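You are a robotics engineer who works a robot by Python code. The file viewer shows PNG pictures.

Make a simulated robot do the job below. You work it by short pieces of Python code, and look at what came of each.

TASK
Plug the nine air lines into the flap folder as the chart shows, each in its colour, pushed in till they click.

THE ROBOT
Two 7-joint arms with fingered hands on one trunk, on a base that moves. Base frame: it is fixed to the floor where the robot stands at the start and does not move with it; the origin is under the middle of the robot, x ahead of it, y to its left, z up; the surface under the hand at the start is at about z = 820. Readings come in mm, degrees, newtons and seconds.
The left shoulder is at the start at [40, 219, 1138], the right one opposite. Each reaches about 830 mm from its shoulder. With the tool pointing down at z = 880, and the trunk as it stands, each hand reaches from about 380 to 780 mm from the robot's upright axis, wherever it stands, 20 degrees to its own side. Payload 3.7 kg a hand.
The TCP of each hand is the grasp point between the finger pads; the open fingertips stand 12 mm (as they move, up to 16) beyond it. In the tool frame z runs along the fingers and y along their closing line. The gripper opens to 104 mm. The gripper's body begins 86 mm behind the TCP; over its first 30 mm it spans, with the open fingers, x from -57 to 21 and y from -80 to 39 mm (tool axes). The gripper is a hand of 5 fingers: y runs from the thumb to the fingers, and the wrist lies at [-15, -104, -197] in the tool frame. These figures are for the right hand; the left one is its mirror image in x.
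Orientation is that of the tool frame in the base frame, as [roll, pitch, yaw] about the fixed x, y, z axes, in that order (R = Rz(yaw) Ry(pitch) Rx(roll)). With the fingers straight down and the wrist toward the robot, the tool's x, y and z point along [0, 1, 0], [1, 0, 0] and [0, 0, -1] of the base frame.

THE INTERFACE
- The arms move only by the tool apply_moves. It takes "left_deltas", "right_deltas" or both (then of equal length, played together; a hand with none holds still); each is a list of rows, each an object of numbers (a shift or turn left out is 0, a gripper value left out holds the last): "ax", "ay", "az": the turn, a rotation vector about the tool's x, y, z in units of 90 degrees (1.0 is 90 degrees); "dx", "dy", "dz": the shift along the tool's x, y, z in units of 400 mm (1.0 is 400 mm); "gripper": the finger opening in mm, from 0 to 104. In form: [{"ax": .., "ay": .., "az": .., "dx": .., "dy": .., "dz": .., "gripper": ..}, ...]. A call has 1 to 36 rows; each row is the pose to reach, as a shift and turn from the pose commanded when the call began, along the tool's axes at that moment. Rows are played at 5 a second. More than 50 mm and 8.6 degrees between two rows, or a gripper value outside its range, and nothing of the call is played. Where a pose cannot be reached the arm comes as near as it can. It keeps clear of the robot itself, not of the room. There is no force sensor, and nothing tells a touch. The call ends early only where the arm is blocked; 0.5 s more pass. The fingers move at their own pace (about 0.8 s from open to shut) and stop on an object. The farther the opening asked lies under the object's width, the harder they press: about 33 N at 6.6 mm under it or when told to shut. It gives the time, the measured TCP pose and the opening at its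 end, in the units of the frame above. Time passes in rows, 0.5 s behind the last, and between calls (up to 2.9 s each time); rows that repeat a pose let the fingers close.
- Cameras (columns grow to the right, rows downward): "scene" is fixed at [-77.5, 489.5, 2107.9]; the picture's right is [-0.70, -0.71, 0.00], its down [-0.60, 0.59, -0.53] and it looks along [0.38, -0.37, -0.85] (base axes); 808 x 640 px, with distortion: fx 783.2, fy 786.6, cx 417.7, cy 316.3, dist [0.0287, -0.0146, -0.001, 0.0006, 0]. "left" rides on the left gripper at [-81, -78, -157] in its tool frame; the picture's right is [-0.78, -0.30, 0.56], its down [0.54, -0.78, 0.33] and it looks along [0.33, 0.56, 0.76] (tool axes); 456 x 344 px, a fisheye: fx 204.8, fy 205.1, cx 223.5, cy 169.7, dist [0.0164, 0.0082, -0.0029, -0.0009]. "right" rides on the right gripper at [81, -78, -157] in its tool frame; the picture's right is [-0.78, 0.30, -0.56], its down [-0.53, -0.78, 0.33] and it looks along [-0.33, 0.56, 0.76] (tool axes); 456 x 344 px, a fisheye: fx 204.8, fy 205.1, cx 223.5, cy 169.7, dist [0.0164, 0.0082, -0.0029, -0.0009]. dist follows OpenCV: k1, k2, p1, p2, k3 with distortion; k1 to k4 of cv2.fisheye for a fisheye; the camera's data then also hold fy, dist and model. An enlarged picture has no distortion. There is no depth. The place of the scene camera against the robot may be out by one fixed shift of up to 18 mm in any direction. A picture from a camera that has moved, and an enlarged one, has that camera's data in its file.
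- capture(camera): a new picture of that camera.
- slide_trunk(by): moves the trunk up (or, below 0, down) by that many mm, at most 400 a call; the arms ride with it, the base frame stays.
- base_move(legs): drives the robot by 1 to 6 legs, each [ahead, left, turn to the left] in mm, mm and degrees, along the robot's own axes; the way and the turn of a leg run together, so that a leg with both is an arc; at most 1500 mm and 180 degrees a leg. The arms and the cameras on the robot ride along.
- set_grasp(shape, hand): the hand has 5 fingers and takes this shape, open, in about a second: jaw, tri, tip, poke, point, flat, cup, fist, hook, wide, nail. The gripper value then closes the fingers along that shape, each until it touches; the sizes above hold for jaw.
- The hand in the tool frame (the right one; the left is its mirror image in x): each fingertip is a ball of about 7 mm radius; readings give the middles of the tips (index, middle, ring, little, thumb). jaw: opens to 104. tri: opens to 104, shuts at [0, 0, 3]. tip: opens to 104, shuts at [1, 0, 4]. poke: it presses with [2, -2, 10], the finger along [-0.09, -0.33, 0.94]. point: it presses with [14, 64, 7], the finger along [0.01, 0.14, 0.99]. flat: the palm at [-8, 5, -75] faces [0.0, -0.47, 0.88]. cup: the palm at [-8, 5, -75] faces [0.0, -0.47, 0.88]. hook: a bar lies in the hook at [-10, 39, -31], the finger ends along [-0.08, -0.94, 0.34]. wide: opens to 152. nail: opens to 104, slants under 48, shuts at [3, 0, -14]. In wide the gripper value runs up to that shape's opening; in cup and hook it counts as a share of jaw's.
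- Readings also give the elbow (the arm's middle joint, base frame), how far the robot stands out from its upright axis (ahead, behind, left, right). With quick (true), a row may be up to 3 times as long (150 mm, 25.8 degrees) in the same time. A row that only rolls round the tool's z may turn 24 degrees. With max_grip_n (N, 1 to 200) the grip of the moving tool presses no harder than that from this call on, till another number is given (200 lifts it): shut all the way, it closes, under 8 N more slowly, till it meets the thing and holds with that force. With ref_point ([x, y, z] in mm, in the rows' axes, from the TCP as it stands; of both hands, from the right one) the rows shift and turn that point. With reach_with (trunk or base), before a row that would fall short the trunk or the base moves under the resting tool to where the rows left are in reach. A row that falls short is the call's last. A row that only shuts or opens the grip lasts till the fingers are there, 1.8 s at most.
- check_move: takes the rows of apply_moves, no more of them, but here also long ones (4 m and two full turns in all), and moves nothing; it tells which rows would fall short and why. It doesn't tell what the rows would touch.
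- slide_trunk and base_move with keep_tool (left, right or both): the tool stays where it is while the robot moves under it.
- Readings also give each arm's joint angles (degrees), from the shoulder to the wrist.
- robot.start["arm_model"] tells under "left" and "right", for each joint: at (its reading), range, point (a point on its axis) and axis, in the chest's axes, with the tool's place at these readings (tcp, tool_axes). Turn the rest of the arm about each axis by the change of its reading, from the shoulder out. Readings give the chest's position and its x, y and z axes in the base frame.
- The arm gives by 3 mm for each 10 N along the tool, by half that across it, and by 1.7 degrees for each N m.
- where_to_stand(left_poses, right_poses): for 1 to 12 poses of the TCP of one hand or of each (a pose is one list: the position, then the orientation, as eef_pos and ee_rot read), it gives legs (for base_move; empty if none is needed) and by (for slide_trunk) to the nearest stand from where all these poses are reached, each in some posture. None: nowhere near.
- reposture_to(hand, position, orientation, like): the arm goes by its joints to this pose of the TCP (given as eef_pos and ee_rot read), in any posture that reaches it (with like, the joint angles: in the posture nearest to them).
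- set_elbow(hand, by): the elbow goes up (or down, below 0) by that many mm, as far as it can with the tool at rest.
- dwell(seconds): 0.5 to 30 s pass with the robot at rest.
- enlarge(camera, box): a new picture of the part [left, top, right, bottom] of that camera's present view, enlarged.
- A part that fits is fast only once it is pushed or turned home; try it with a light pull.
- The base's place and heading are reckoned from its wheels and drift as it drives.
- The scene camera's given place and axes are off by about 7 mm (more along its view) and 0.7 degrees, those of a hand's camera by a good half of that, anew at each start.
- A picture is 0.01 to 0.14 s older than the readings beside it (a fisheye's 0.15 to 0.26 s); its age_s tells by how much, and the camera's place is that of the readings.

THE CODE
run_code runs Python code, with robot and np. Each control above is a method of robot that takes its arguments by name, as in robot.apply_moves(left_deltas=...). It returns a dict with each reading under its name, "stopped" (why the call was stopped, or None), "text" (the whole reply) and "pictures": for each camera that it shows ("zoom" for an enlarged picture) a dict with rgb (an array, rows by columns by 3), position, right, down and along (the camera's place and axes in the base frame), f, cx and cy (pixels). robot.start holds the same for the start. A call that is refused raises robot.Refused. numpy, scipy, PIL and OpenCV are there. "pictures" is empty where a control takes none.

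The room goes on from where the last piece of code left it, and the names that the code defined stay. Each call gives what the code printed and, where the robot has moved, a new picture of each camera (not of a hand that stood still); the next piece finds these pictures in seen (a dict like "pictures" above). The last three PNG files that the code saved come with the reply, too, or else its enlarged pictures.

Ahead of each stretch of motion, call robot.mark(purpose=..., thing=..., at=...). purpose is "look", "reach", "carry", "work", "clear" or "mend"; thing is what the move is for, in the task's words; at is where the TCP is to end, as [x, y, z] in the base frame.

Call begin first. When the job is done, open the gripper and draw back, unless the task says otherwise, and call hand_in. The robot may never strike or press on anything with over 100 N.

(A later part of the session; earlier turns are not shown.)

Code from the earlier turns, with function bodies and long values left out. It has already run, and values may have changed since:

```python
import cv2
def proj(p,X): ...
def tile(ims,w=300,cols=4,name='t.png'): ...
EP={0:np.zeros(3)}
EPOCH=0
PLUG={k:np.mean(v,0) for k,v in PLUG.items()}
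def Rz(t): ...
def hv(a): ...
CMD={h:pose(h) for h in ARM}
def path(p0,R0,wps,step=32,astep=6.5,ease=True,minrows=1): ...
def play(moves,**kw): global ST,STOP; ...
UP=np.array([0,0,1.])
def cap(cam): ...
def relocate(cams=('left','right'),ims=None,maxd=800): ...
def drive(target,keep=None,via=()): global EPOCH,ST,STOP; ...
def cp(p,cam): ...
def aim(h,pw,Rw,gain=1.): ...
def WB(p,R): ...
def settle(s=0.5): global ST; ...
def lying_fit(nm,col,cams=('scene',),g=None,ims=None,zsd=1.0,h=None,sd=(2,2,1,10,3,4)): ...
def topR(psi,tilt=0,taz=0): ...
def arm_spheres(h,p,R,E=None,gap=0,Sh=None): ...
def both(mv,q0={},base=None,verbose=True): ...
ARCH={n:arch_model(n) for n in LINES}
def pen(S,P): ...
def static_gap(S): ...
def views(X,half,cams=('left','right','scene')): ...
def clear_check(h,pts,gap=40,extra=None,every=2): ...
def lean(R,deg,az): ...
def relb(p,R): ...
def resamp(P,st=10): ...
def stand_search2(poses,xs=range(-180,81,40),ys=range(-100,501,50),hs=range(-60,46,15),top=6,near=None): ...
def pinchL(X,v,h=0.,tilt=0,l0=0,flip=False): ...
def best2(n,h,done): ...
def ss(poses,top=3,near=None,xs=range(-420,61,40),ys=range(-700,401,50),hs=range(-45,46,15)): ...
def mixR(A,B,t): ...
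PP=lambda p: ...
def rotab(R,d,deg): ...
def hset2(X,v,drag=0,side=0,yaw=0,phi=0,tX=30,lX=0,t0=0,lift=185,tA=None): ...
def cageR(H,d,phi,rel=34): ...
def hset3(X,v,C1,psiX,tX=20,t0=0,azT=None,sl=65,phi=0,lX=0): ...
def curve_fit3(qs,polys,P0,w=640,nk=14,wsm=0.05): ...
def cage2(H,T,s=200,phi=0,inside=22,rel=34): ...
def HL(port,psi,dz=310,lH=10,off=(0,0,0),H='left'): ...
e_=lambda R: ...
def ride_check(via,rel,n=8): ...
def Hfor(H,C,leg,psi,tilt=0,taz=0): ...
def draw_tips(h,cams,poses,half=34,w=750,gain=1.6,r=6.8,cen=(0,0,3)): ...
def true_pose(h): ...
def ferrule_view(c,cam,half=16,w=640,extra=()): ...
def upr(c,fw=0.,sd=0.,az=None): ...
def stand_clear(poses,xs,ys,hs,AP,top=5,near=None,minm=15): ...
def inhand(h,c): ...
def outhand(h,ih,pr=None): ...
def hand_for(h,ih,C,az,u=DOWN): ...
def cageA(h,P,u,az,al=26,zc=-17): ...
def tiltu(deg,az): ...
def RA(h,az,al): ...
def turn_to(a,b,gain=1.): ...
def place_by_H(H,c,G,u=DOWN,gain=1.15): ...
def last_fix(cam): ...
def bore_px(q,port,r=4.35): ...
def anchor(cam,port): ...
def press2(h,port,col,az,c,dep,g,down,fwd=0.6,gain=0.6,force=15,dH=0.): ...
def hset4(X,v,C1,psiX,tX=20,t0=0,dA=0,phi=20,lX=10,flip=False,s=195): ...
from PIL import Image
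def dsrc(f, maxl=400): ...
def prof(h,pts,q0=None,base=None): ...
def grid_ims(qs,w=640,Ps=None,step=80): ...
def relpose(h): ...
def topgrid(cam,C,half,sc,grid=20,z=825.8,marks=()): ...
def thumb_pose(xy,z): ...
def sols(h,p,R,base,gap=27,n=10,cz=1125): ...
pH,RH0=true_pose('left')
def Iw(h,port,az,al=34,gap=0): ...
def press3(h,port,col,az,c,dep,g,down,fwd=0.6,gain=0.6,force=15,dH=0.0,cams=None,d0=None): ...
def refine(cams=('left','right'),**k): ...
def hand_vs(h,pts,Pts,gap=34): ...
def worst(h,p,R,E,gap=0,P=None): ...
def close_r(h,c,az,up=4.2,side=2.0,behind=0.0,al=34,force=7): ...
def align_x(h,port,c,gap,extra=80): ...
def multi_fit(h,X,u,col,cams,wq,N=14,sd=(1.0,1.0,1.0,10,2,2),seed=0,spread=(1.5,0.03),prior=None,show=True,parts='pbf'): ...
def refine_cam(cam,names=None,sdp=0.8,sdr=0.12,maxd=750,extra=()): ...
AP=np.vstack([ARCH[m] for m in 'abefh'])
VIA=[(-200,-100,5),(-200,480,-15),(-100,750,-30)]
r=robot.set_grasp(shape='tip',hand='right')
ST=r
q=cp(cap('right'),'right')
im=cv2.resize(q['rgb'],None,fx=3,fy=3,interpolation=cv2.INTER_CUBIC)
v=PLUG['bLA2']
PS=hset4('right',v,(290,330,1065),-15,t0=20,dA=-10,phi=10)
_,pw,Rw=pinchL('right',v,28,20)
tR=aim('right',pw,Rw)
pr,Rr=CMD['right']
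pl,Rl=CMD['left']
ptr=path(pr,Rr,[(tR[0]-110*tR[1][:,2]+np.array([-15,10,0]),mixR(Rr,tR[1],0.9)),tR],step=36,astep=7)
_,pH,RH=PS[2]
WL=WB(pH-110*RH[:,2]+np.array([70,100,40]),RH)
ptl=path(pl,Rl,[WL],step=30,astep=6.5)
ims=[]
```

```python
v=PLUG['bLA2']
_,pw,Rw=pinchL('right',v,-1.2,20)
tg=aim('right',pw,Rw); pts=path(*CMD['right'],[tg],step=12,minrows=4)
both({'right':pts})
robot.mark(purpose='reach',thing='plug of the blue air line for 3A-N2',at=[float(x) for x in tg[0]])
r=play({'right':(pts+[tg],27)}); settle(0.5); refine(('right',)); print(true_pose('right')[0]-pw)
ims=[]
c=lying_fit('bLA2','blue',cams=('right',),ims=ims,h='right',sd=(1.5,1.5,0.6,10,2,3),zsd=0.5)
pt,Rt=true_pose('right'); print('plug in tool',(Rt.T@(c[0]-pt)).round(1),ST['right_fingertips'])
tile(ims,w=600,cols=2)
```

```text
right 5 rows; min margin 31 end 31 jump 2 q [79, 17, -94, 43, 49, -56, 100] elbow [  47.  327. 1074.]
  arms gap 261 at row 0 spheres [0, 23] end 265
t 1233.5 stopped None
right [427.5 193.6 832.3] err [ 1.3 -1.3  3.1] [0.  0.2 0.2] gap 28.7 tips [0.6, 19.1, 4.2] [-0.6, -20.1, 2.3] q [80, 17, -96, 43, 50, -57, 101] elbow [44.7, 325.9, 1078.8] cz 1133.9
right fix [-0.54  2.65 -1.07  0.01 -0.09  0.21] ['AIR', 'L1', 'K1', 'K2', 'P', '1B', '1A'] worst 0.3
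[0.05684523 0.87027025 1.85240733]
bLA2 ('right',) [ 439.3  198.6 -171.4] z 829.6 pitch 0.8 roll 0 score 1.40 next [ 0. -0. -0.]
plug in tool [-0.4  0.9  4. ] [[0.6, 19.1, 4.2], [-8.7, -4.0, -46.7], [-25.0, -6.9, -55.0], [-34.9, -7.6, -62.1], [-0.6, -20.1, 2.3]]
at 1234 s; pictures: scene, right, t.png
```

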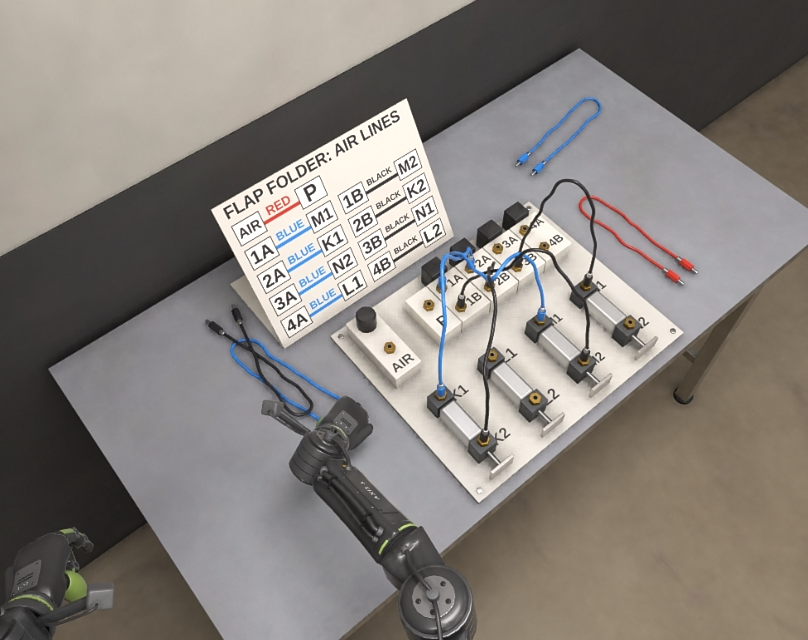

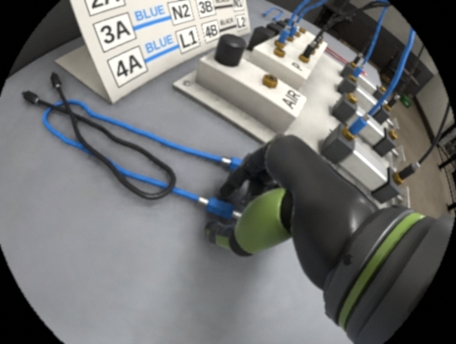

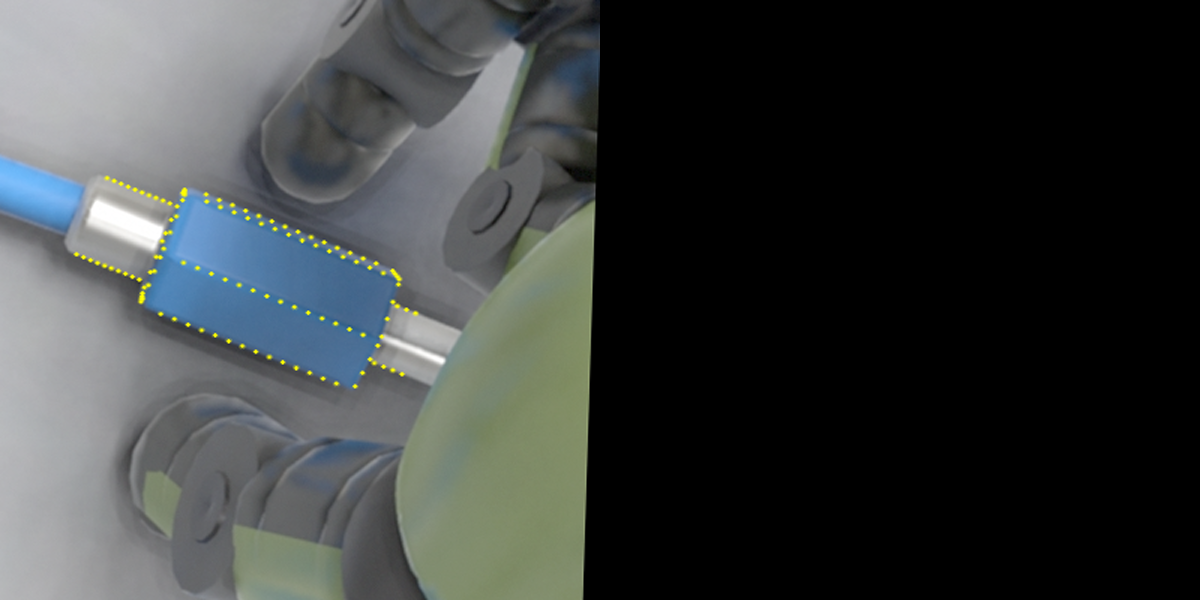

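```python
p,R=CMD['right']; tg=(p-UP*1.0,R)
r=play({'right':([tg,tg],[20,0])},max_grip_n=12)
settle(0.5); refine(('right',)); print(ST['right_finger_gap'],ST['right_fingertips'])
ims=[]
c=lying_fit('bLA2','blue',cams=('right',),ims=ims,h='right',sd=(1.5,1.5,0.8,12,2,3),zsd=1)
pt,Rt=true_pose('right'); print('plug in tool',(Rt.T@(c[0]-pt)).round(1))
tile(ims,w=600,cols=2)
p,R=CMD['right']
R2=Rz(np.radians(-8))@R
wp=[(p+np.array([-60,0,9]),R),(p+np.array([-140,25,10]),mixR(R,R2,0.6)),(p+np.array([-205,85,10]),R2)]
pts=[(p+UP*3,R),(p+np.array([-4,0,7]),R)]+path(p+np.array([-4,0,7]),R,wp,step=20)
both({'right':pts}); clear_check('right',pts,14)
```

```text
t 1235.5 stopped None
right [427.5 195.9 831.5] err [1.3 1.  3.3] [0.1 0.1 0.1] gap 17.5 tips [0.5, 10.9, 3.5] [0.3, -12.1, 1.5] q [80, 17, -96, 43, 50, -57, 101] elbow [44.7, 325.9, 1078.8] cz 1133.8
right fix [-0.39  1.92 -1.34  0.12  0.02  0.13] ['AIR', 'K1', 'K2', '1B', '1A', 'M1', 'M2'] worst 0.14
17.3 [[0.9, 12.2, 3.4], [-9.2, -3.1, -59.4], [-25.7, -5.2, -65.4], [-37.1, -5.8, -71.7], [0.3, -12.1, 1.5]]
bLA2 ('right',) [ 439.   200.6 -172.1] z 829.7 pitch 1.1 roll -5 score 1.39 next [-0.   0.  -0.3]
plug in tool [-0.3  0.   2.8]
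right 15 rows; min margin 28 end 28 jump 8 q [79, 49, -98, 112, 36, -87, 137] elbow [-107.  238. 1088.]
  arms gap 248 at row 14 spheres [5, 25] end 248
right (tube, chart/knob, lowest): [(-120, 124, 820), (-116, 135, 825), (-107, 166, 826), (-105, 204, 827), (-124, 245, 827), (-143, 286, 827), (-165, 325, 827), (-181, 345, 827)]
at 1236 s; pictures: scene, right, t.png
```

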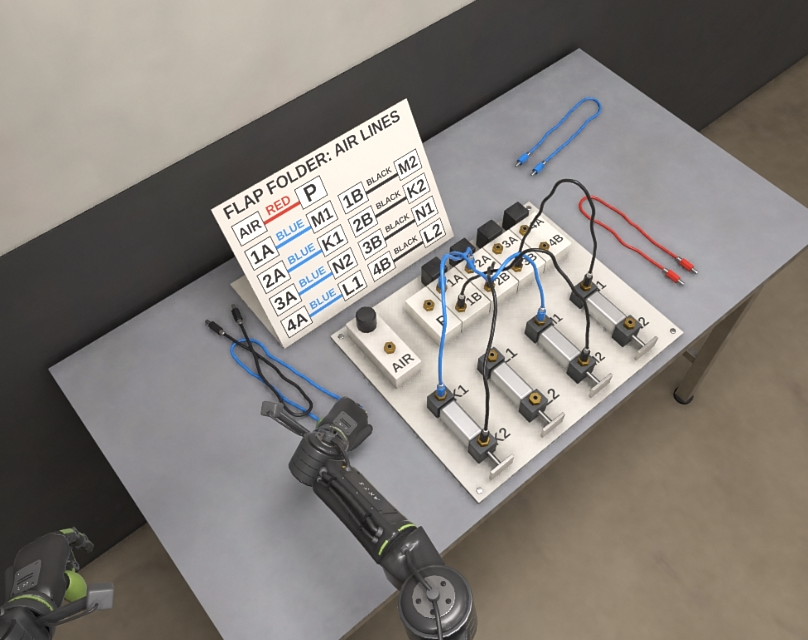

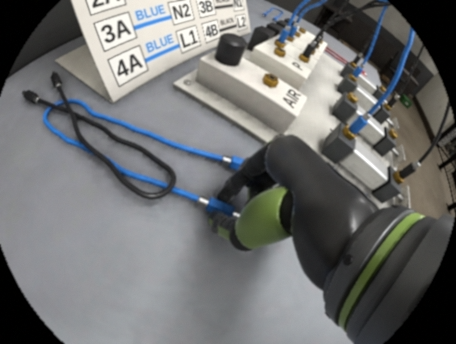

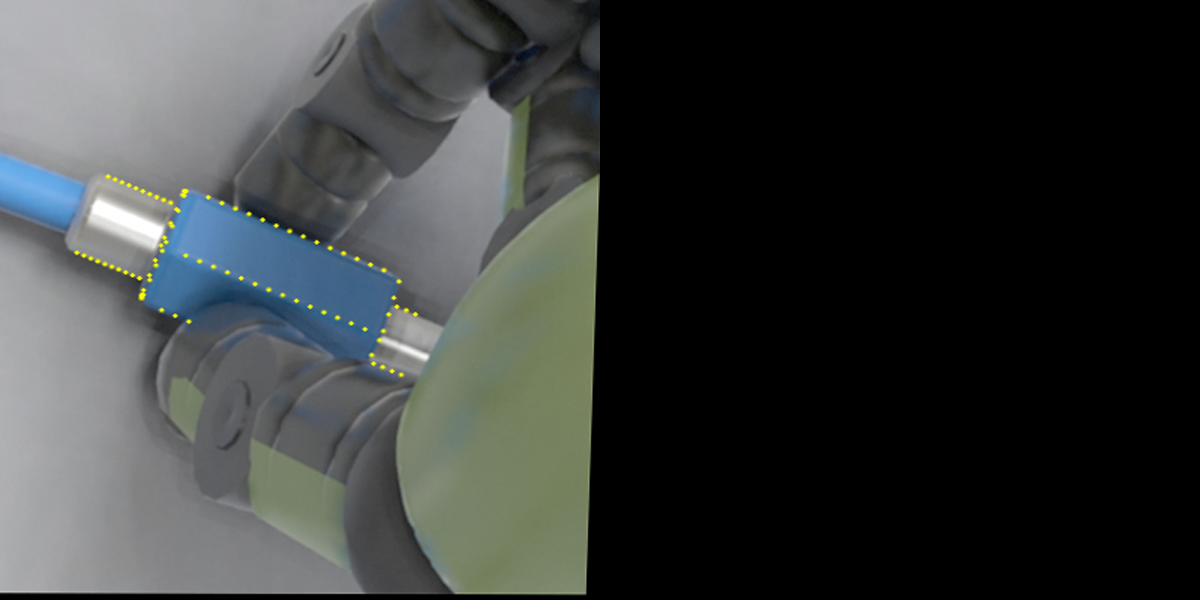

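```python
robot.mark(purpose='carry',thing='blue air line for 3A-N2 (slide it out from under the black one)',at=[float(x) for x in pts[-1][0]])
r=play({'right':(pts,0)}); settle(0.5); print(ST['right_finger_gap'])
tile([topgrid('scene',(480,250),300,1.5,grid=40)],w=900,cols=1)
```

```text
t 1239.4 stopped None
right [220.2 279.8 840.3] err [-1.  -0.1  2.1] [-0.1 -0.   0.2] gap 14.4 tips [0.9, 12.2, 3.4] [0.0, -12.9, 2.6] q [80, 50, -99, 113, 36, -87, 138] elbow [-106.6, 234.1, 1089.5] cz 1133.5
13.7
at 1240 s; pictures: scene, right, t.png
```

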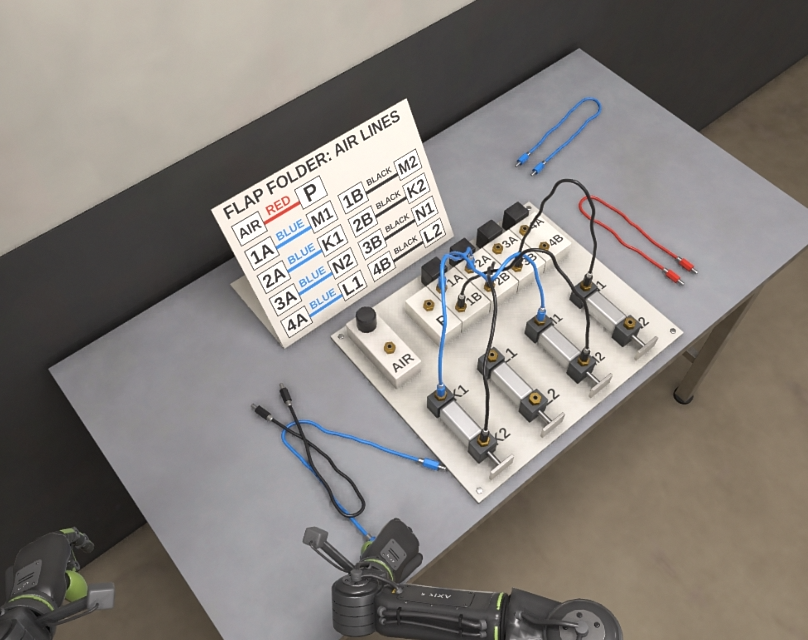

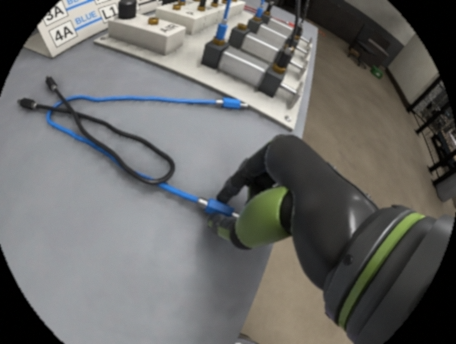

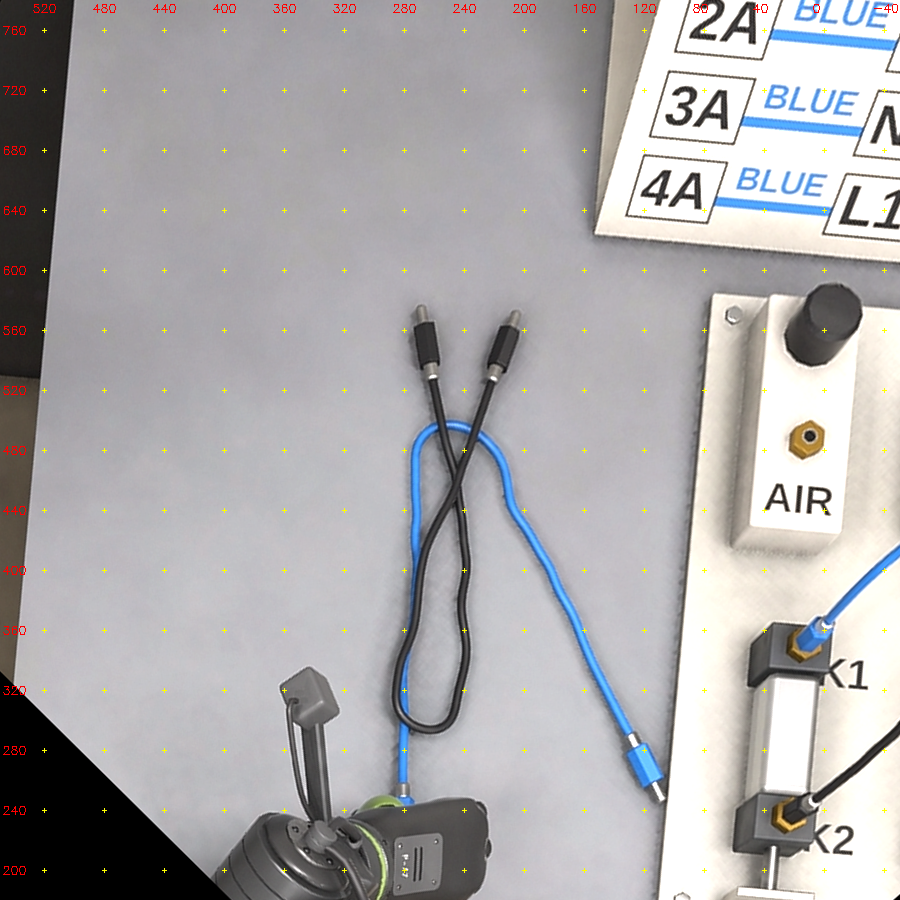

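```python
dG=resamp(np.array([(414,-338,884),(414,-338,935),(402,-342,975),(370,-340,1015),(310,-315,1045),(240,-205,1045),(215,-130,1010),(211,-82,950),(211,-76,884)],float),8)
dV=resamp(np.array([(414,-338,884),(414,-338,1000),(390,-320,1050)],float),8)
for az in (250,260,270,280,290):
    o=[]
    for gap,op in ((12,34),(-14,34),(-14,14)):
        _,p_,R_=Iw('right','3A',az,gap=gap); S=arm_spheres('right',p_,R_,None,op)
        o.append((round(-pen(S,dG).max()),round(-pen(S,dV).max()),round(-pen(S,ARCH['h']).max()),round(-pen(S,ARCH['a']).max()),round(static_gap(S))))
    print(az,o)
for az in (270,280):
    HB=(PP('3A')+np.array([-15,-5,305]),Rz(np.radians(-40))@RH0)
    print(az); stand_clear([('left',)+HB,Iw('right','3A',az,gap=12),Iw('right','3A',az,gap=-14)],range(-220,21,40),range(-700,-250,50),range(-15,61,15),AP,top=3)
```

```text
250 [(3, -7, -3, 60, 121), (-5, -6, -2, 59, 109), (-5, -6, 2, 58, 117)]
260 [(11, 2, 6, 64, 120), (3, 2, 7, 63, 107), (3, 2, 10, 61, 115)]
270 [(10, 7, 11, 64, 116), (6, 6, 12, 62, 104), (9, 9, 18, 60, 109)]
280 [(10, 6, 17, 60, 109), (6, 6, 18, 58, 98), (10, 10, 24, 58, 101)]
290 [(18, 14, 22, 55, 79), (14, 14, 23, 54, 74), (18, 18, 29, 55, 74)]
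270
   ((20, -400, 30), [39, 33, 30], [157, 44, 43])
   ((-20, -500, 30), [41, 32, 29], [154, 44, 43])
   ((-20, -450, 30), [37, 31, 28], [157, 44, 43])
280
   ((20, -400, 30), [39, 26, 24], [157, 53, 51])
   ((20, -350, 30), [33, 23, 22], [157, 53, 51])
   ((-20, -450, 30), [37, 22, 20], [157, 53, 51])
at 1240 s; pictures: none, as the robot has not moved
```

```python
dN=resamp(np.array([(414,-338,884),(414,-338,935),(400,-330,985),(360,-300,1040),(310,-245,1075),(255,-170,1060),(222,-110,1010),(211,-80,950),(211,-76,884)],float),8)
def clr(h,port,az,al,sets,gaps=((12,34),(-14,30)),back=(0,50)):
    o={}
    for k,P_ in sets.items():
        lo=P_[P_[:,2]<925]; hi=P_[P_[:,2]>=925]; a=[];b=[]
        for gap,op in gaps:
            for bk in back:
                _,p_,R_=Iw(h,port,az,al=al,gap=gap); S=arm_spheres(h,p_-bk*R_[:,2],R_,None,op)
                a.append(-pen(S,lo).max()-8); b.append(-pen(S,hi).max()-3)
        o[k]=(round(min(a)),round(min(b)))
    return o
sets={m:ARCH[m] for m in 'abef'}; sets['d']=dN
for h,azs in (('left',range(100,231,10)),('right',range(140,271,10))):
    for az in azs: print(h,az,clr(h,'L1',az,34,sets))
```

```text
left 100 {'a': (7, -24), 'b': (121, -12), 'e': (97, 75), 'f': (80, 83), 'd': (37, 42)}
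left 110 {'a': (5, -24), 'b': (125, -12), 'e': (93, 79), 'f': (83, 86), 'd': (27, 31)}
left 120 {'a': (10, -14), 'b': (129, -27), 'e': (89, 82), 'f': (87, 90), 'd': (19, 23)}
left 130 {'a': (20, 3), 'b': (133, -16), 'e': (85, 85), 'f': (91, 92), 'd': (18, 15)}
left 140 {'a': (33, 23), 'b': (135, -24), 'e': (82, 86), 'f': (87, 90), 'd': (14, -2)}
left 150 {'a': (43, 42), 'b': (130, -35), 'e': (76, 81), 'f': (78, 80), 'd': (13, -10)}
left 160 {'a': (55, 59), 'b': (126, -29), 'e': (69, 73), 'f': (71, 72), 'd': (13, -7)}
left 170 {'a': (64, 67), 'b': (122, -7), 'e': (60, 64), 'f': (60, 57), 'd': (14, -14)}
left 180 {'a': (72, 76), 'b': (118, 16), 'e': (53, 57), 'f': (50, 43), 'd': (13, -13)}
left 190 {'a': (77, 81), 'b': (114, 39), 'e': (43, 49), 'f': (46, 35), 'd': (4, -23)}
left 200 {'a': (79, 84), 'b': (107, 52), 'e': (33, 38), 'f': (44, 24), 'd': (0, -25)}
left 210 {'a': (82, 87), 'b': (99, 62), 'e': (26, 30), 'f': (42, 13), 'd': (4, -30)}
left 220 {'a': (85, 90), 'b': (91, 61), 'e': (24, 22), 'f': (43, 3), 'd': (13, -24)}
left 230 {'a': (89, 94), 'b': (82, 57), 'e': (13, 5), 'f': (24, -5), 'd': (24, -22)}
right 140 {'a': (27, 30), 'b': (134, -10), 'e': (80, 77), 'f': (96, 84), 'd': (5, 0)}
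right 150 {'a': (34, 37), 'b': (129, 6), 'e': (77, 79), 'f': (85, 73), 'd': (0, -17)}
right 160 {'a': (43, 47), 'b': (125, 18), 'e': (75, 80), 'f': (67, 51), 'd': (3, -30)}
right 170 {'a': (55, 57), 'b': (121, 27), 'e': (71, 75), 'f': (51, 27), 'd': (11, -29)}
right 180 {'a': (61, 64), 'b': (117, 38), 'e': (63, 67), 'f': (32, 4), 'd': (13, -22)}
right 190 {'a': (69, 73), 'b': (114, 45), 'e': (55, 60), 'f': (10, -15), 'd': (15, -22)}
right 200 {'a': (78, 82), 'b': (111, 52), 'e': (43, 49), 'f': (2, -30), 'd': (12, -23)}
right 210 {'a': (83, 88), 'b': (108, 56), 'e': (33, 32), 'f': (18, -25), 'd': (13, -21)}
right 220 {'a': (87, 92), 'b': (102, 60), 'e': (20, 12), 'f': (40, -17), 'd': (18, -24)}
right 230 {'a': (91, 95), 'b': (93, 62), 'e': (9, -6), 'f': (43, -5), 'd': (19, -26)}
right 240 {'a': (95, 99), 'b': (82, 52), 'e': (3, -22), 'f': (43, 4), 'd': (25, -51)}
right 250 {'a': (99, 85), 'b': (66, 40), 'e': (5, -23), 'f': (46, 16), 'd': (34, -40)}
right 260 {'a': (84, 64), 'b': (48, 27), 'e': (13, -20), 'f': (48, 27), 'd': (26, -27)}
right 270 {'a': (62, 41), 'b': (35, 8), 'e': (15, -21), 'f': (50, 27), 'd': (0, -17)}
at 1240 s; pictures: none, as the robot has not moved
```

```python
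ims=[]
lying_fit('kB1','black',cams=('scene',),g=np.array([548,266,8.]),ims=ims,sd=(3,3,1,10,3,4)); lying_fit('kB2','black',cams=('scene',),g=np.array([548,212,-20.]),ims=ims,sd=(3,3,1,10,3,4))
tile([topgrid('scene',(470,245),110,4,grid=40,z=830)]+ims,w=620,cols=3)
for nm in ('kB1','kB2'):
  for t0 in (-10,-20):
    S_=hset4('right',PLUG[nm],(500,275,1065),5,t0=t0,dA=5,phi=10)
    print(nm,t0); stand_clear(S_,range(-180,61,40),range(200,551,50),range(-30,31,15),AP,top=3,minm=15)
```

```text
kB1 ('scene',) [546.5 265.8   9.1] z 829.4 pitch -0.4 roll 15 score 0.84 next [-0.1  0.   0.1]
kB2 ('scene',) [544.1 215.5 -20. ] z 829.5 pitch -0.4 roll 19 score 0.82 next [-0.  0.  0.]
kB1 -10
   ((-60, 350, 0), [36, 39, 35], [8, 112, 317])
   ((-140, 350, 15), [20, 45, 28], [57, 103, 317])
   ((-140, 400, 15), [19, 45, 20], [79, 116, 317])
kB1 -20
   ((-100, 450, 0), [29, 49, 36], [57, 134, 317])
   ((-100, 400, 0), [32, 49, 43], [30, 123, 317])
   ((-100, 500, 0), [23, 52, 27], [107, 143, 317])
kB2 -10
   ((-100, 450, 0), [38, 49, 36], [34, 134, 317])
   ((-100, 400, 0), [42, 49, 43], [17, 123, 317])
   ((-100, 500, 0), [32, 52, 27], [55, 143, 317])
kB2 -20
   ((-140, 450, 0), [35, 61, 33], [52, 126, 317])
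   ((-140, 400, 0), [38, 60, 42], [36, 116, 317])
   ((-140, 350, 0), [39, 57, 48], [23, 117, 317])
at 1240 s; pictures: t.png
```

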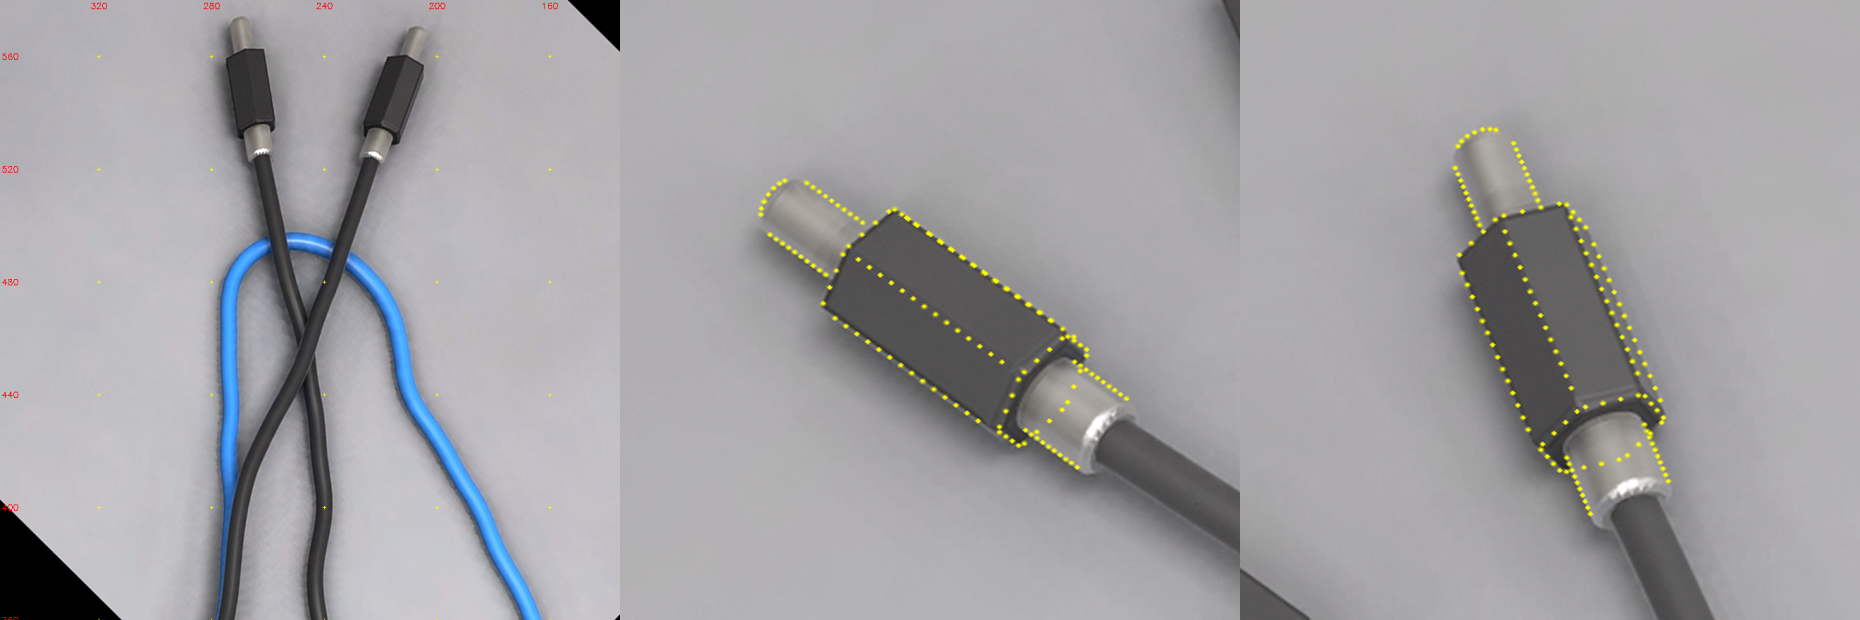

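```python
PS=hset4('right',PLUG['kB2'],(500,275,1065),5,t0=-20,dA=5,phi=10)
p,R=CMD['right']
STAND=(-140,450,0)
relR=(np.array([560,-270,1120.]),lean(topR(25),20,170))
TR=relb(*relR)
dn=(p-UP*6.5,R)
pts=[dn,dn,dn,dn]+path(*dn,[(p+UP*45,R),(0.5*(p+TR[0])+np.array([0,0,10]),mixR(R,TR[1],0.45)),TR],step=34,astep=7)
both({'right':pts}); clear_check('right',pts,27)
ride_check([(-140,620,-15),STAND],{'right':relR,'left':relpose('left')}); print(relpose('left')[0])
```

```text
right 20 rows; min margin 25 end 27 jump 12 q [134, 61, -120, 104, 86, -46, 19] elbow [-202.  247. 1247.]
  arms gap 187 at row 11 spheres [24, 25] end 231
right (tube, chart/knob, lowest): [(-180, 344, 821), (-180, 344, 821), (-173, 345, 872), (-177, 336, 912), (-182, 328, 943), (-183, 328, 975), (-189, 337, 1011), (-203, 349, 1047), (-224, 363, 1084), (-227, 372, 1103)]
(-140, 620, -15) {'right': [229, 223, 218, 214, 212, 209, 204, 200], 'left': [566, 568, 570, 572, 572, 570, 568, 566]}
(-140, 450, 0) {'right': [200, 191, 184, 177, 173, 169, 167, 166], 'left': [566, 558, 550, 542, 535, 527, 520, 512]}
[ 512.56548107  125.37937907 1068.85179072]
at 1240 s; pictures: none, as the robot has not moved
```

```python
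robot.mark(purpose='clear',thing='blue air line (set down: the black one lies on it and goes first)',at=[float(x) for x in TR[0]])
play({'right':(pts,[0,14,27,27]+[27]*(len(pts)-4))})
robot.mark(purpose='reach',thing='black air line for 4B-L2',at=[544,215,900])
drive(STAND,via=[(-140,620,-15)]); relocate()
v=PLUG['kB2']
_,pw,Rw=pinchL('right',v,28,-20); tR=aim('right',pw,Rw); pr,Rr=CMD['right']; pl,Rl=CMD['left']
ptr=path(pr,Rr,[(tR[0]-110*tR[1][:,2]+np.array([-5,0,10]),mixR(Rr,tR[1],0.85)),tR],step=34,astep=7)
_,pH,RH=PS[2]; WL=WB(pH-80*RH[:,2]+np.array([-15,70,25]),RH); ptl=path(pl,Rl,[WL],step=30,astep=6)
both({'left':ptl,'right':ptr}); clear_check('right',ptr,27); print(pH,WL[0])
```

```text
t 1244.7 stopped None
right [ 242.2  233.8 1120.5] err [-0.5  0.8  0.5] [-0.2 -0.1  0.1] gap 25.5 tips [0.2, 21.0, 3.7] [0.0, -21.3, 3.0] q [114, 63, -93, 104, 79, -57, 18] elbow [-192.3, 231.4, 1195.6] cz 1130.7
legs [[9.3, -135.1, 15.1], [22.3, -169.0, 15.0]] now [-153.3  453.6   -0.1] stopped None t 1247.8 [('left', [365.0, 575.0, 1070.0]), ('right', [409.0, 181.0, 1121.0])]
drift [12.85 -2.19  0.34] n [('left', 0), ('right', 3)] rms 0.19
drift [12.77 -2.16  0.35] n [('left', 0), ('right', 3)] rms 0.12
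left 6 rows; min margin 28 end 29 jump 5 q [90, 25, -78, 94, 48, -86, 87] elbow [ 184.  790. 1136.]
right 11 rows; min margin 37 end 37 jump 12 q [82, 34, -90, 49, 114, -48, -73] elbow [ 158.   78. 1092.]
  arms gap 188 at row 3 spheres [25, 24] end 254
right (tube, chart/knob, lowest): [(-173, 250, 1092), (-143, 215, 1046), (-110, 183, 996), (-80, 155, 941), (-57, 132, 881), (-52, 108, 850)]
[482.99469864 425.29960901 922.61595399] [ 441.23366629  508.82050205 1024.8783807 ]
at 1248 s; pictures: scene, right, left, 9018_zoom.png, 9019_zoom.png, 9020_zoom.png
```

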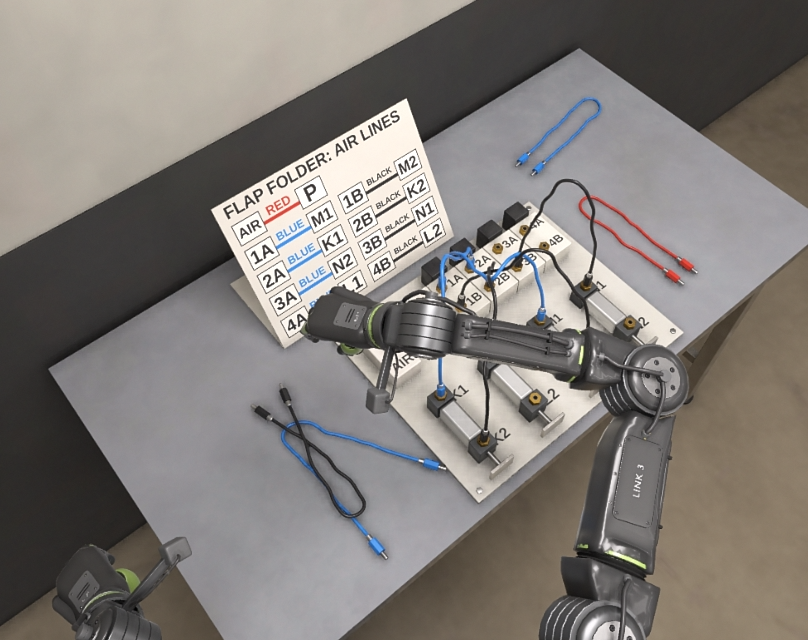

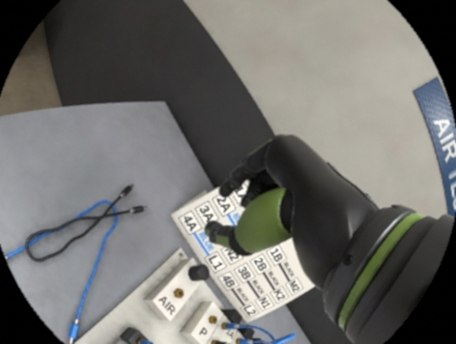

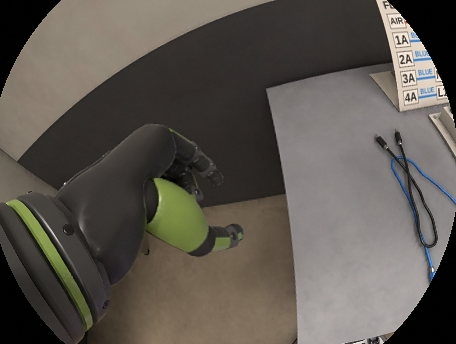

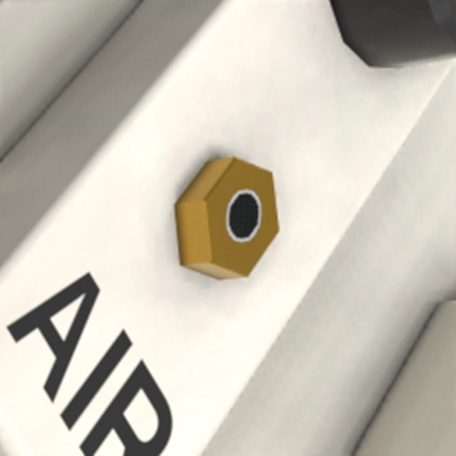

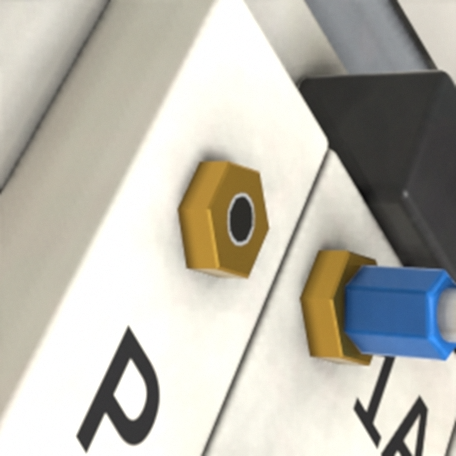

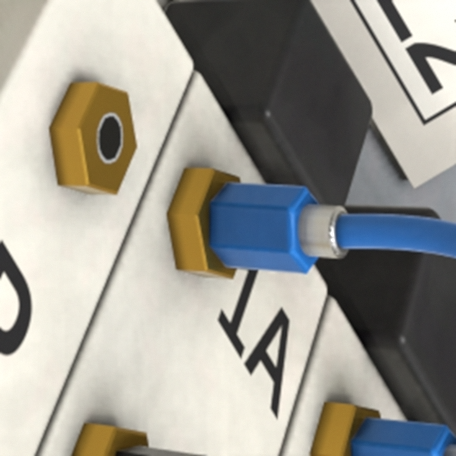

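```python
robot.mark(purpose='reach',thing='plug of the black air line for 4B-L2',at=[float(x) for x in tR[0]])
play({'left':(ptl,44),'right':(ptr,27)}); settle(0.5)
ims=[]; s2=PLUG['kB2'].copy(); s1=PLUG['kB1'].copy()
c=lying_fit('kB2','black',cams=('right',),ims=ims,h='right',sd=(3,3,0.6,10,2,3),zsd=0.7); lying_fit('kB1r','black',cams=('right',),g=s1,ims=ims,h='right'); tile(ims,w=600,cols=2); print(s2,s1)
```

```text
t 1251.1 stopped None
left [ 439.7  509.5 1025. ] err [-1.5  0.7  0.1] [ 0.  -0.3 -0.1] gap 40.8 tips [-0.7, 28.9, 4.5] [0.1, -29.3, 3.5] q [96, 27, -85, 97, 52, -82, 91] elbow [182.9, 797.5, 1160.9] cz 1130.9
right [531.5 214.1 861.9] err [1.6 0.4 1.5] [ 0.1  0.1 -0.1] gap 25.5 tips [0.2, 21.0, 3.7] [0.0, -21.3, 3.0] q [81, 35, -88, 52, 111, -48, -70] elbow [155.4, 70.9, 1089.2] cz 1130.9
kB2 ('right',) [546.5 213.9 -18.7] z 829.2 pitch -3.0 roll 10 score 0.69 next [-0.2 -0.   0.1]
kB1r ('right',) [548.6 263.9   9.8] z 829.5 pitch -1.4 roll 13 score 0.76 next [ 0.1  0.3 -0.3]
[544.12508035 215.47956621 -20.00000363] [546.47705093 265.81071916   9.10878802]
at 1252 s; pictures: scene, right, left, t.png
```

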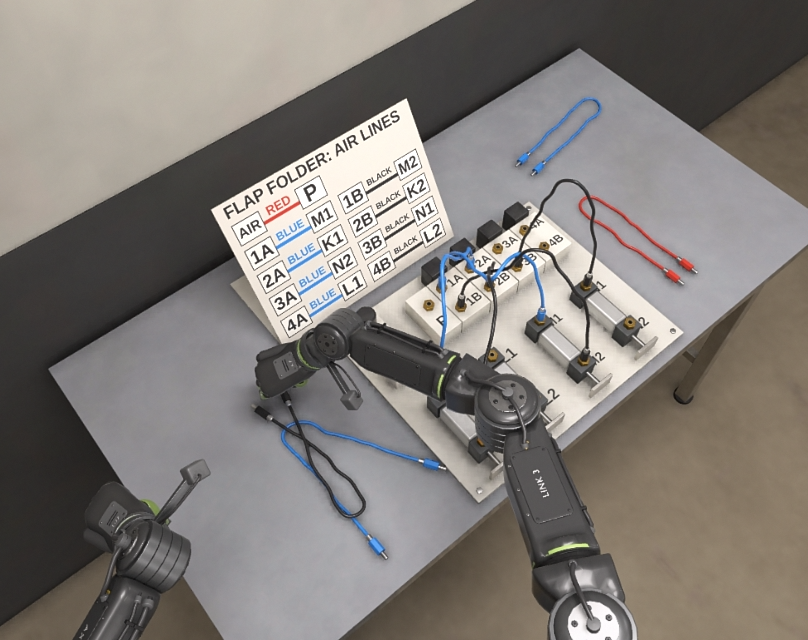

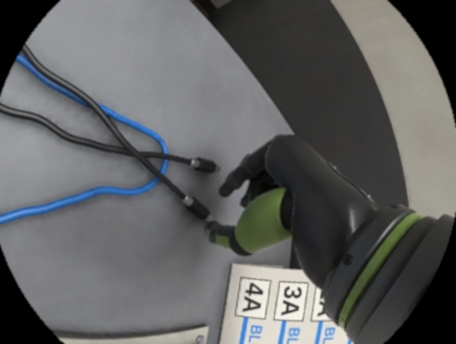

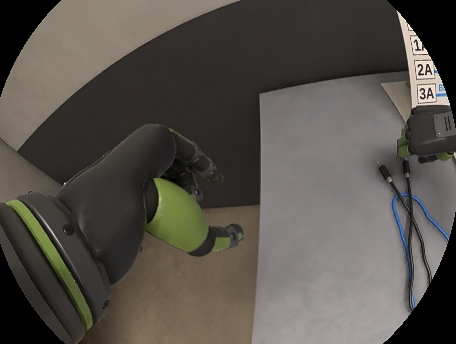

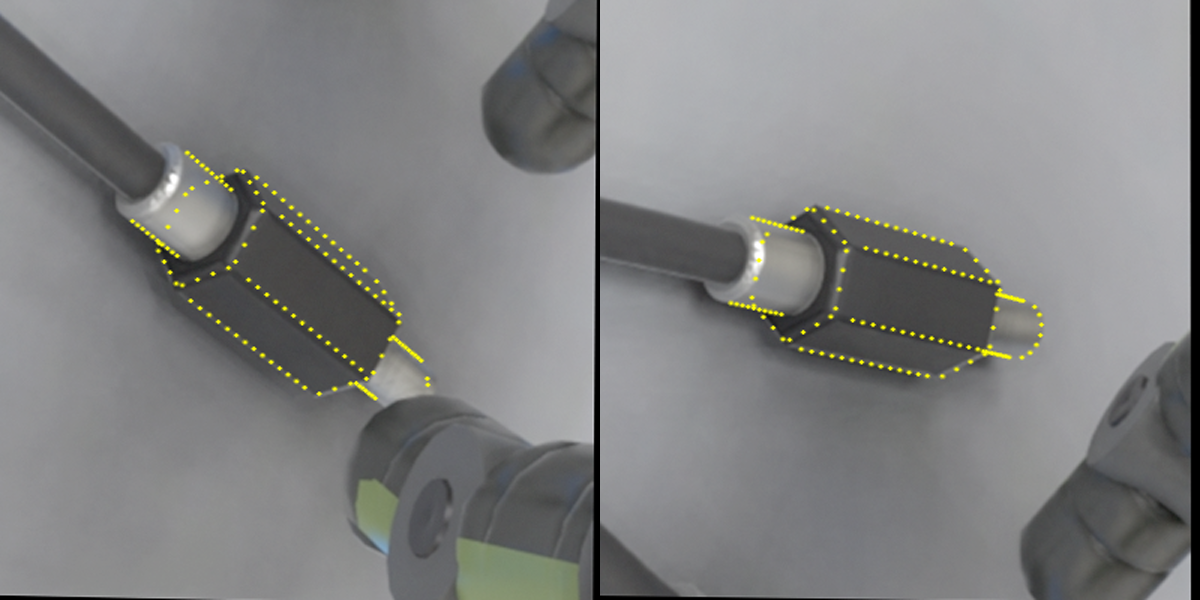

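```python
EP[EPOCH]=EP[EPOCH]+np.array([-2.1,1.8,0]); PLUG['kB2']=s2
_,pw,Rw=pinchL('right',s2,-1.2,-20)
tg=aim('right',pw,Rw); pts=path(*CMD['right'],[tg],step=12,minrows=4)
both({'right':pts})
r=play({'right':(pts+[tg],27)}); settle(0.5); print(true_pose('right')[0]-pw)
ims=[]
c=lying_fit('kB2','black',cams=('right',),ims=ims,h='right',sd=(1.5,1.5,0.6,10,2,3),zsd=0.5)
pt,Rt=true_pose('right'); print('plug in tool',(Rt.T@(c[0]-pt)).round(1),ST['right_fingertips'])
tile(ims,w=600,cols=2)
```

```text
right 5 rows; min margin 33 end 33 jump 3 q [77, 32, -85, 45, 111, -48, -76] elbow [ 159.   87. 1069.]
  arms gap 256 at row 0 spheres [5, 4] end 266
t 1252.9 stopped None
right [532.7 213.5 833.5] err [ 2.  -0.1  5. ] [ 0.1 -0.1  0.1] gap 25.5 tips [0.2, 21.0, 3.7] [0.0, -21.3, 3.0] q [78, 33, -86, 49, 111, -47, -74] elbow [159.9, 78.0, 1074.3] cz 1131.1
[-2.39016473 -0.32840269  2.00810985]
kB2 ('right',) [541.3 214.  -20.3] z 829.6 pitch -0.6 roll 13 score 0.74 next [ 0.1 -0.1 -0.2]
plug in tool [ 0.3 -1.2  4.2] [[0.1, 20.6, 2.9], [-7.2, -3.0, -47.5], [-25.1, -7.0, -55.4], [-35.7, -8.1, -61.2], [-1.0, -21.1, 2.9]]
at 1253 s; pictures: scene, right, t.png
```

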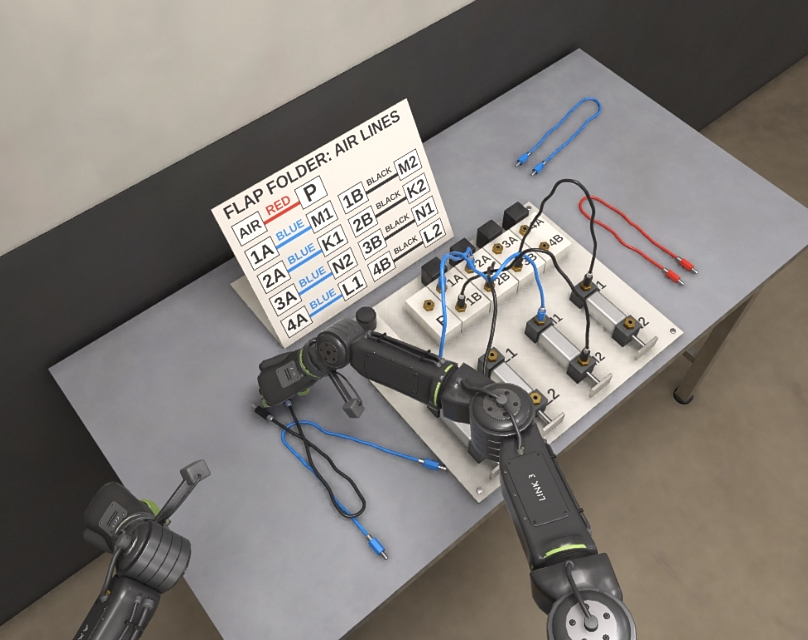

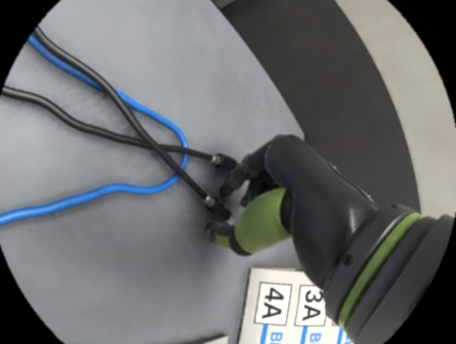

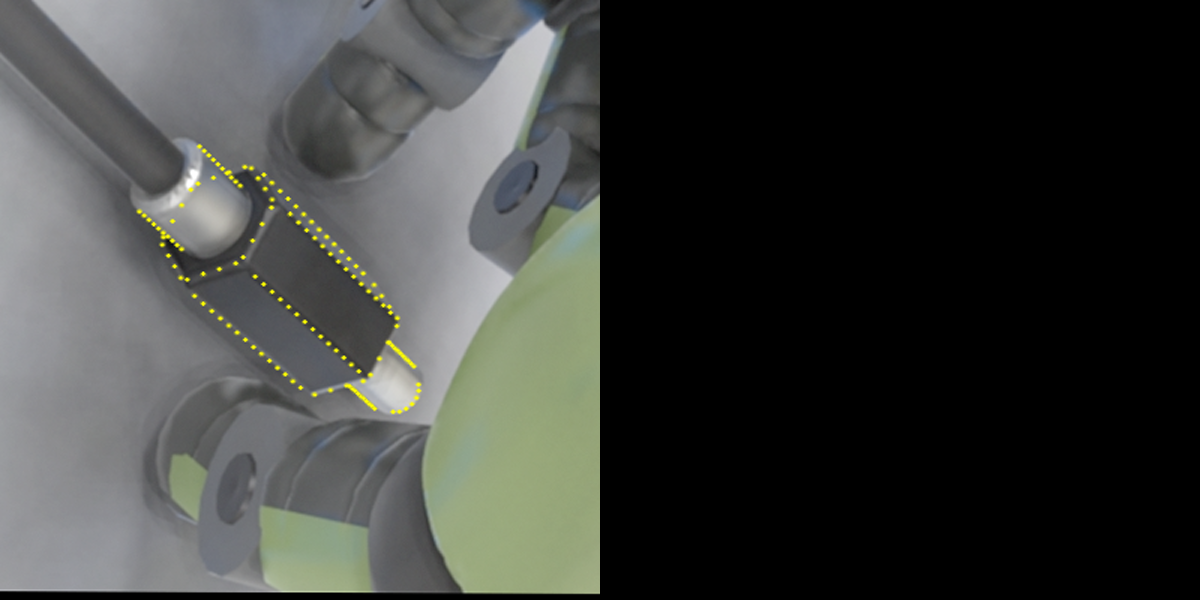

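```python
p,R=CMD['right']; tg=(p,R)
r=play({'right':([tg,tg],[20,0])},max_grip_n=12)
settle(0.5); print(ST['right_finger_gap'],ST['right_fingertips'])
ims=[]
c=lying_fit('kB2','black',cams=('right',),ims=ims,h='right',sd=(1.5,1.5,0.8,12,2,3),zsd=1)
pt,Rt=true_pose('right'); print('plug in tool',(Rt.T@(c[0]-pt)).round(1))
tile(ims,w=600,cols=2)
_,p1,R1=PS[1]; T1=WB(p1,R1)
pts=[(p+UP*5,R),(p+UP*13,R)]+path(p+UP*13,R,[(p+np.array([-12,10,80]),mixR(R,T1[1],0.1)),(p+np.array([-28,35,160]),mixR(R,T1[1],0.5)),T1],step=26,astep=6)
both({'right':pts}); clear_check('right',pts,14)
```

```text
t 1254.5 stopped None
right [531.6 213.4 832. ] err [ 0.9 -0.2  3.5] [0.  0.1 0.2] gap 17.9 tips [0.8, 11.5, 3.8] [-0.7, -11.3, 2.3] q [77, 33, -86, 49, 111, -47, -74] elbow [156.7, 77.1, 1074.0] cz 1131.0
16.2 [[0.8, 11.5, 3.8], [-8.4, -2.8, -57.4], [-24.8, -6.3, -64.8], [-36.4, -6.7, -68.4], [-0.7, -11.3, 2.3]]
kB2 ('right',) [543.6 216.8 -19.3] z 829.3 pitch -0.4 roll 2 score 0.87 next [ 0.  0. -0.]
plug in tool [-0.6  0.7  4.2]
right 18 rows; min margin 34 end 61 jump 8 q [96, 46, -82, 82, 82, -54, 39] elbow [ 120.   24. 1160.]
  arms gap 110 at row 17 spheres [25, 24] end 110
right (tube, chart/knob, lowest): [(-48, 103, 831), (-52, 126, 867), (-64, 150, 909), (-75, 172, 940), (-86, 187, 968), (-98, 201, 994), (-111, 215, 1020), (-122, 230, 1043), (-127, 238, 1055)]
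at 1255 s; pictures: scene, right, t.png
```

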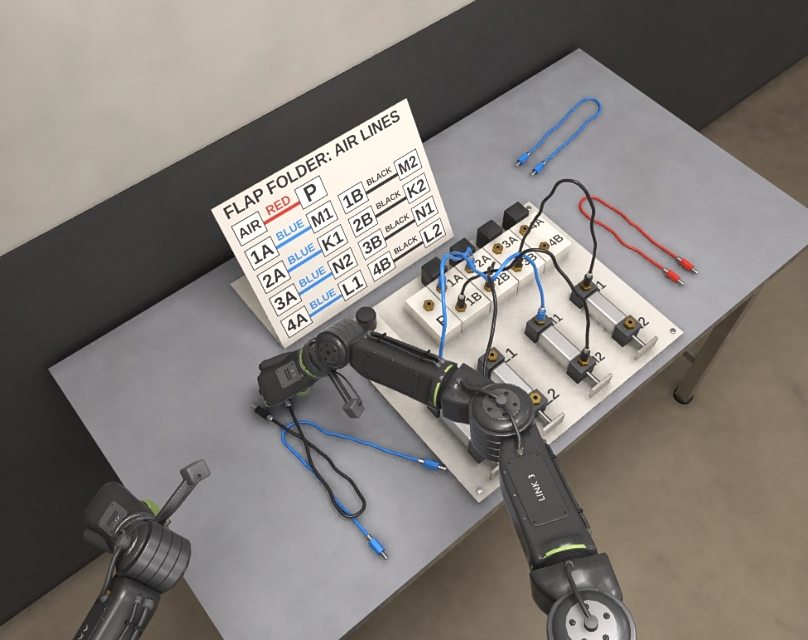

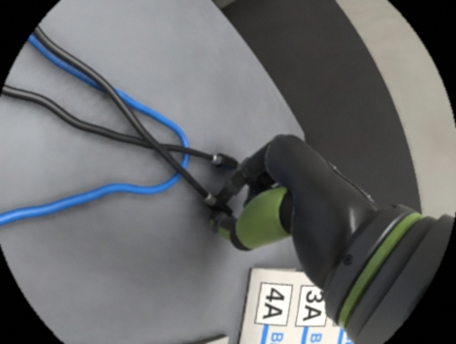

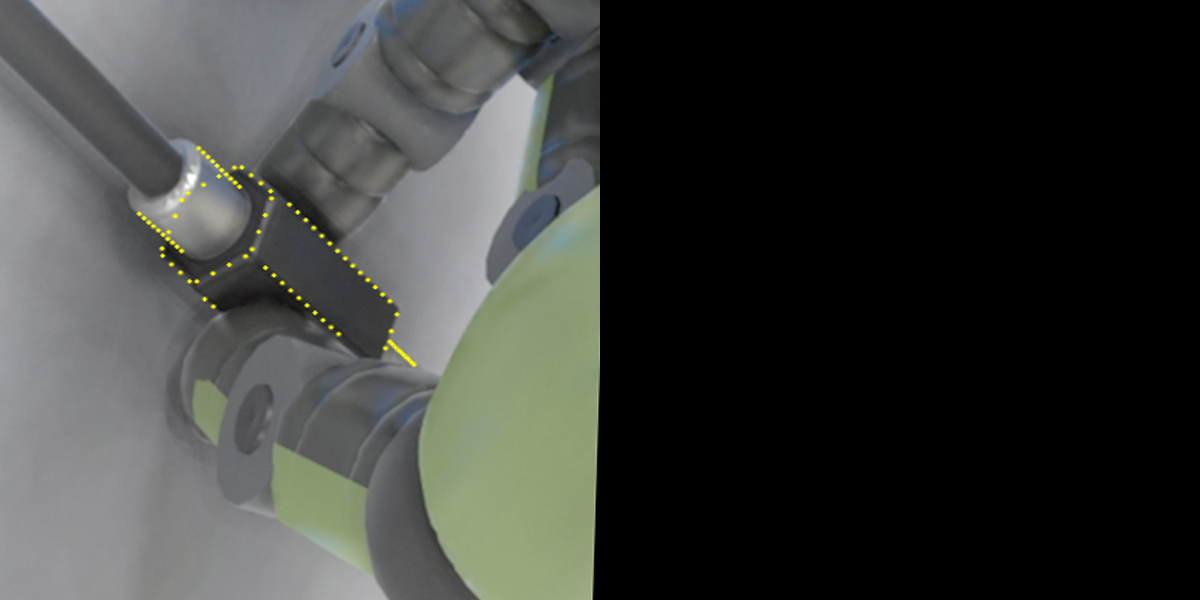

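```python
robot.mark(purpose='carry',thing='black air line for 4B-L2',at=[float(x) for x in T1[0]])
r=play({'right':(pts,0)})
settle(0.8); print(ST['right_finger_gap'])
QS=views(np.array([470,340,950.]),170)
Image.fromarray(grid_ims(QS)).save('t.png')
```

```text
t 1259.6 stopped None
right [ 487.7  270.7 1069.6] err [-0.1  0.5  1.4] [ 0.3 -0.2  0.2] gap 12.0 tips [0.7, 9.8, 2.7] [-0.3, -8.9, 1.8] q [108, 46, -100, 84, 90, -45, 42] elbow [114.7, 20.7, 1201.9] cz 1130.7
12.0
at 1262 s; pictures: scene, right, t.png
```

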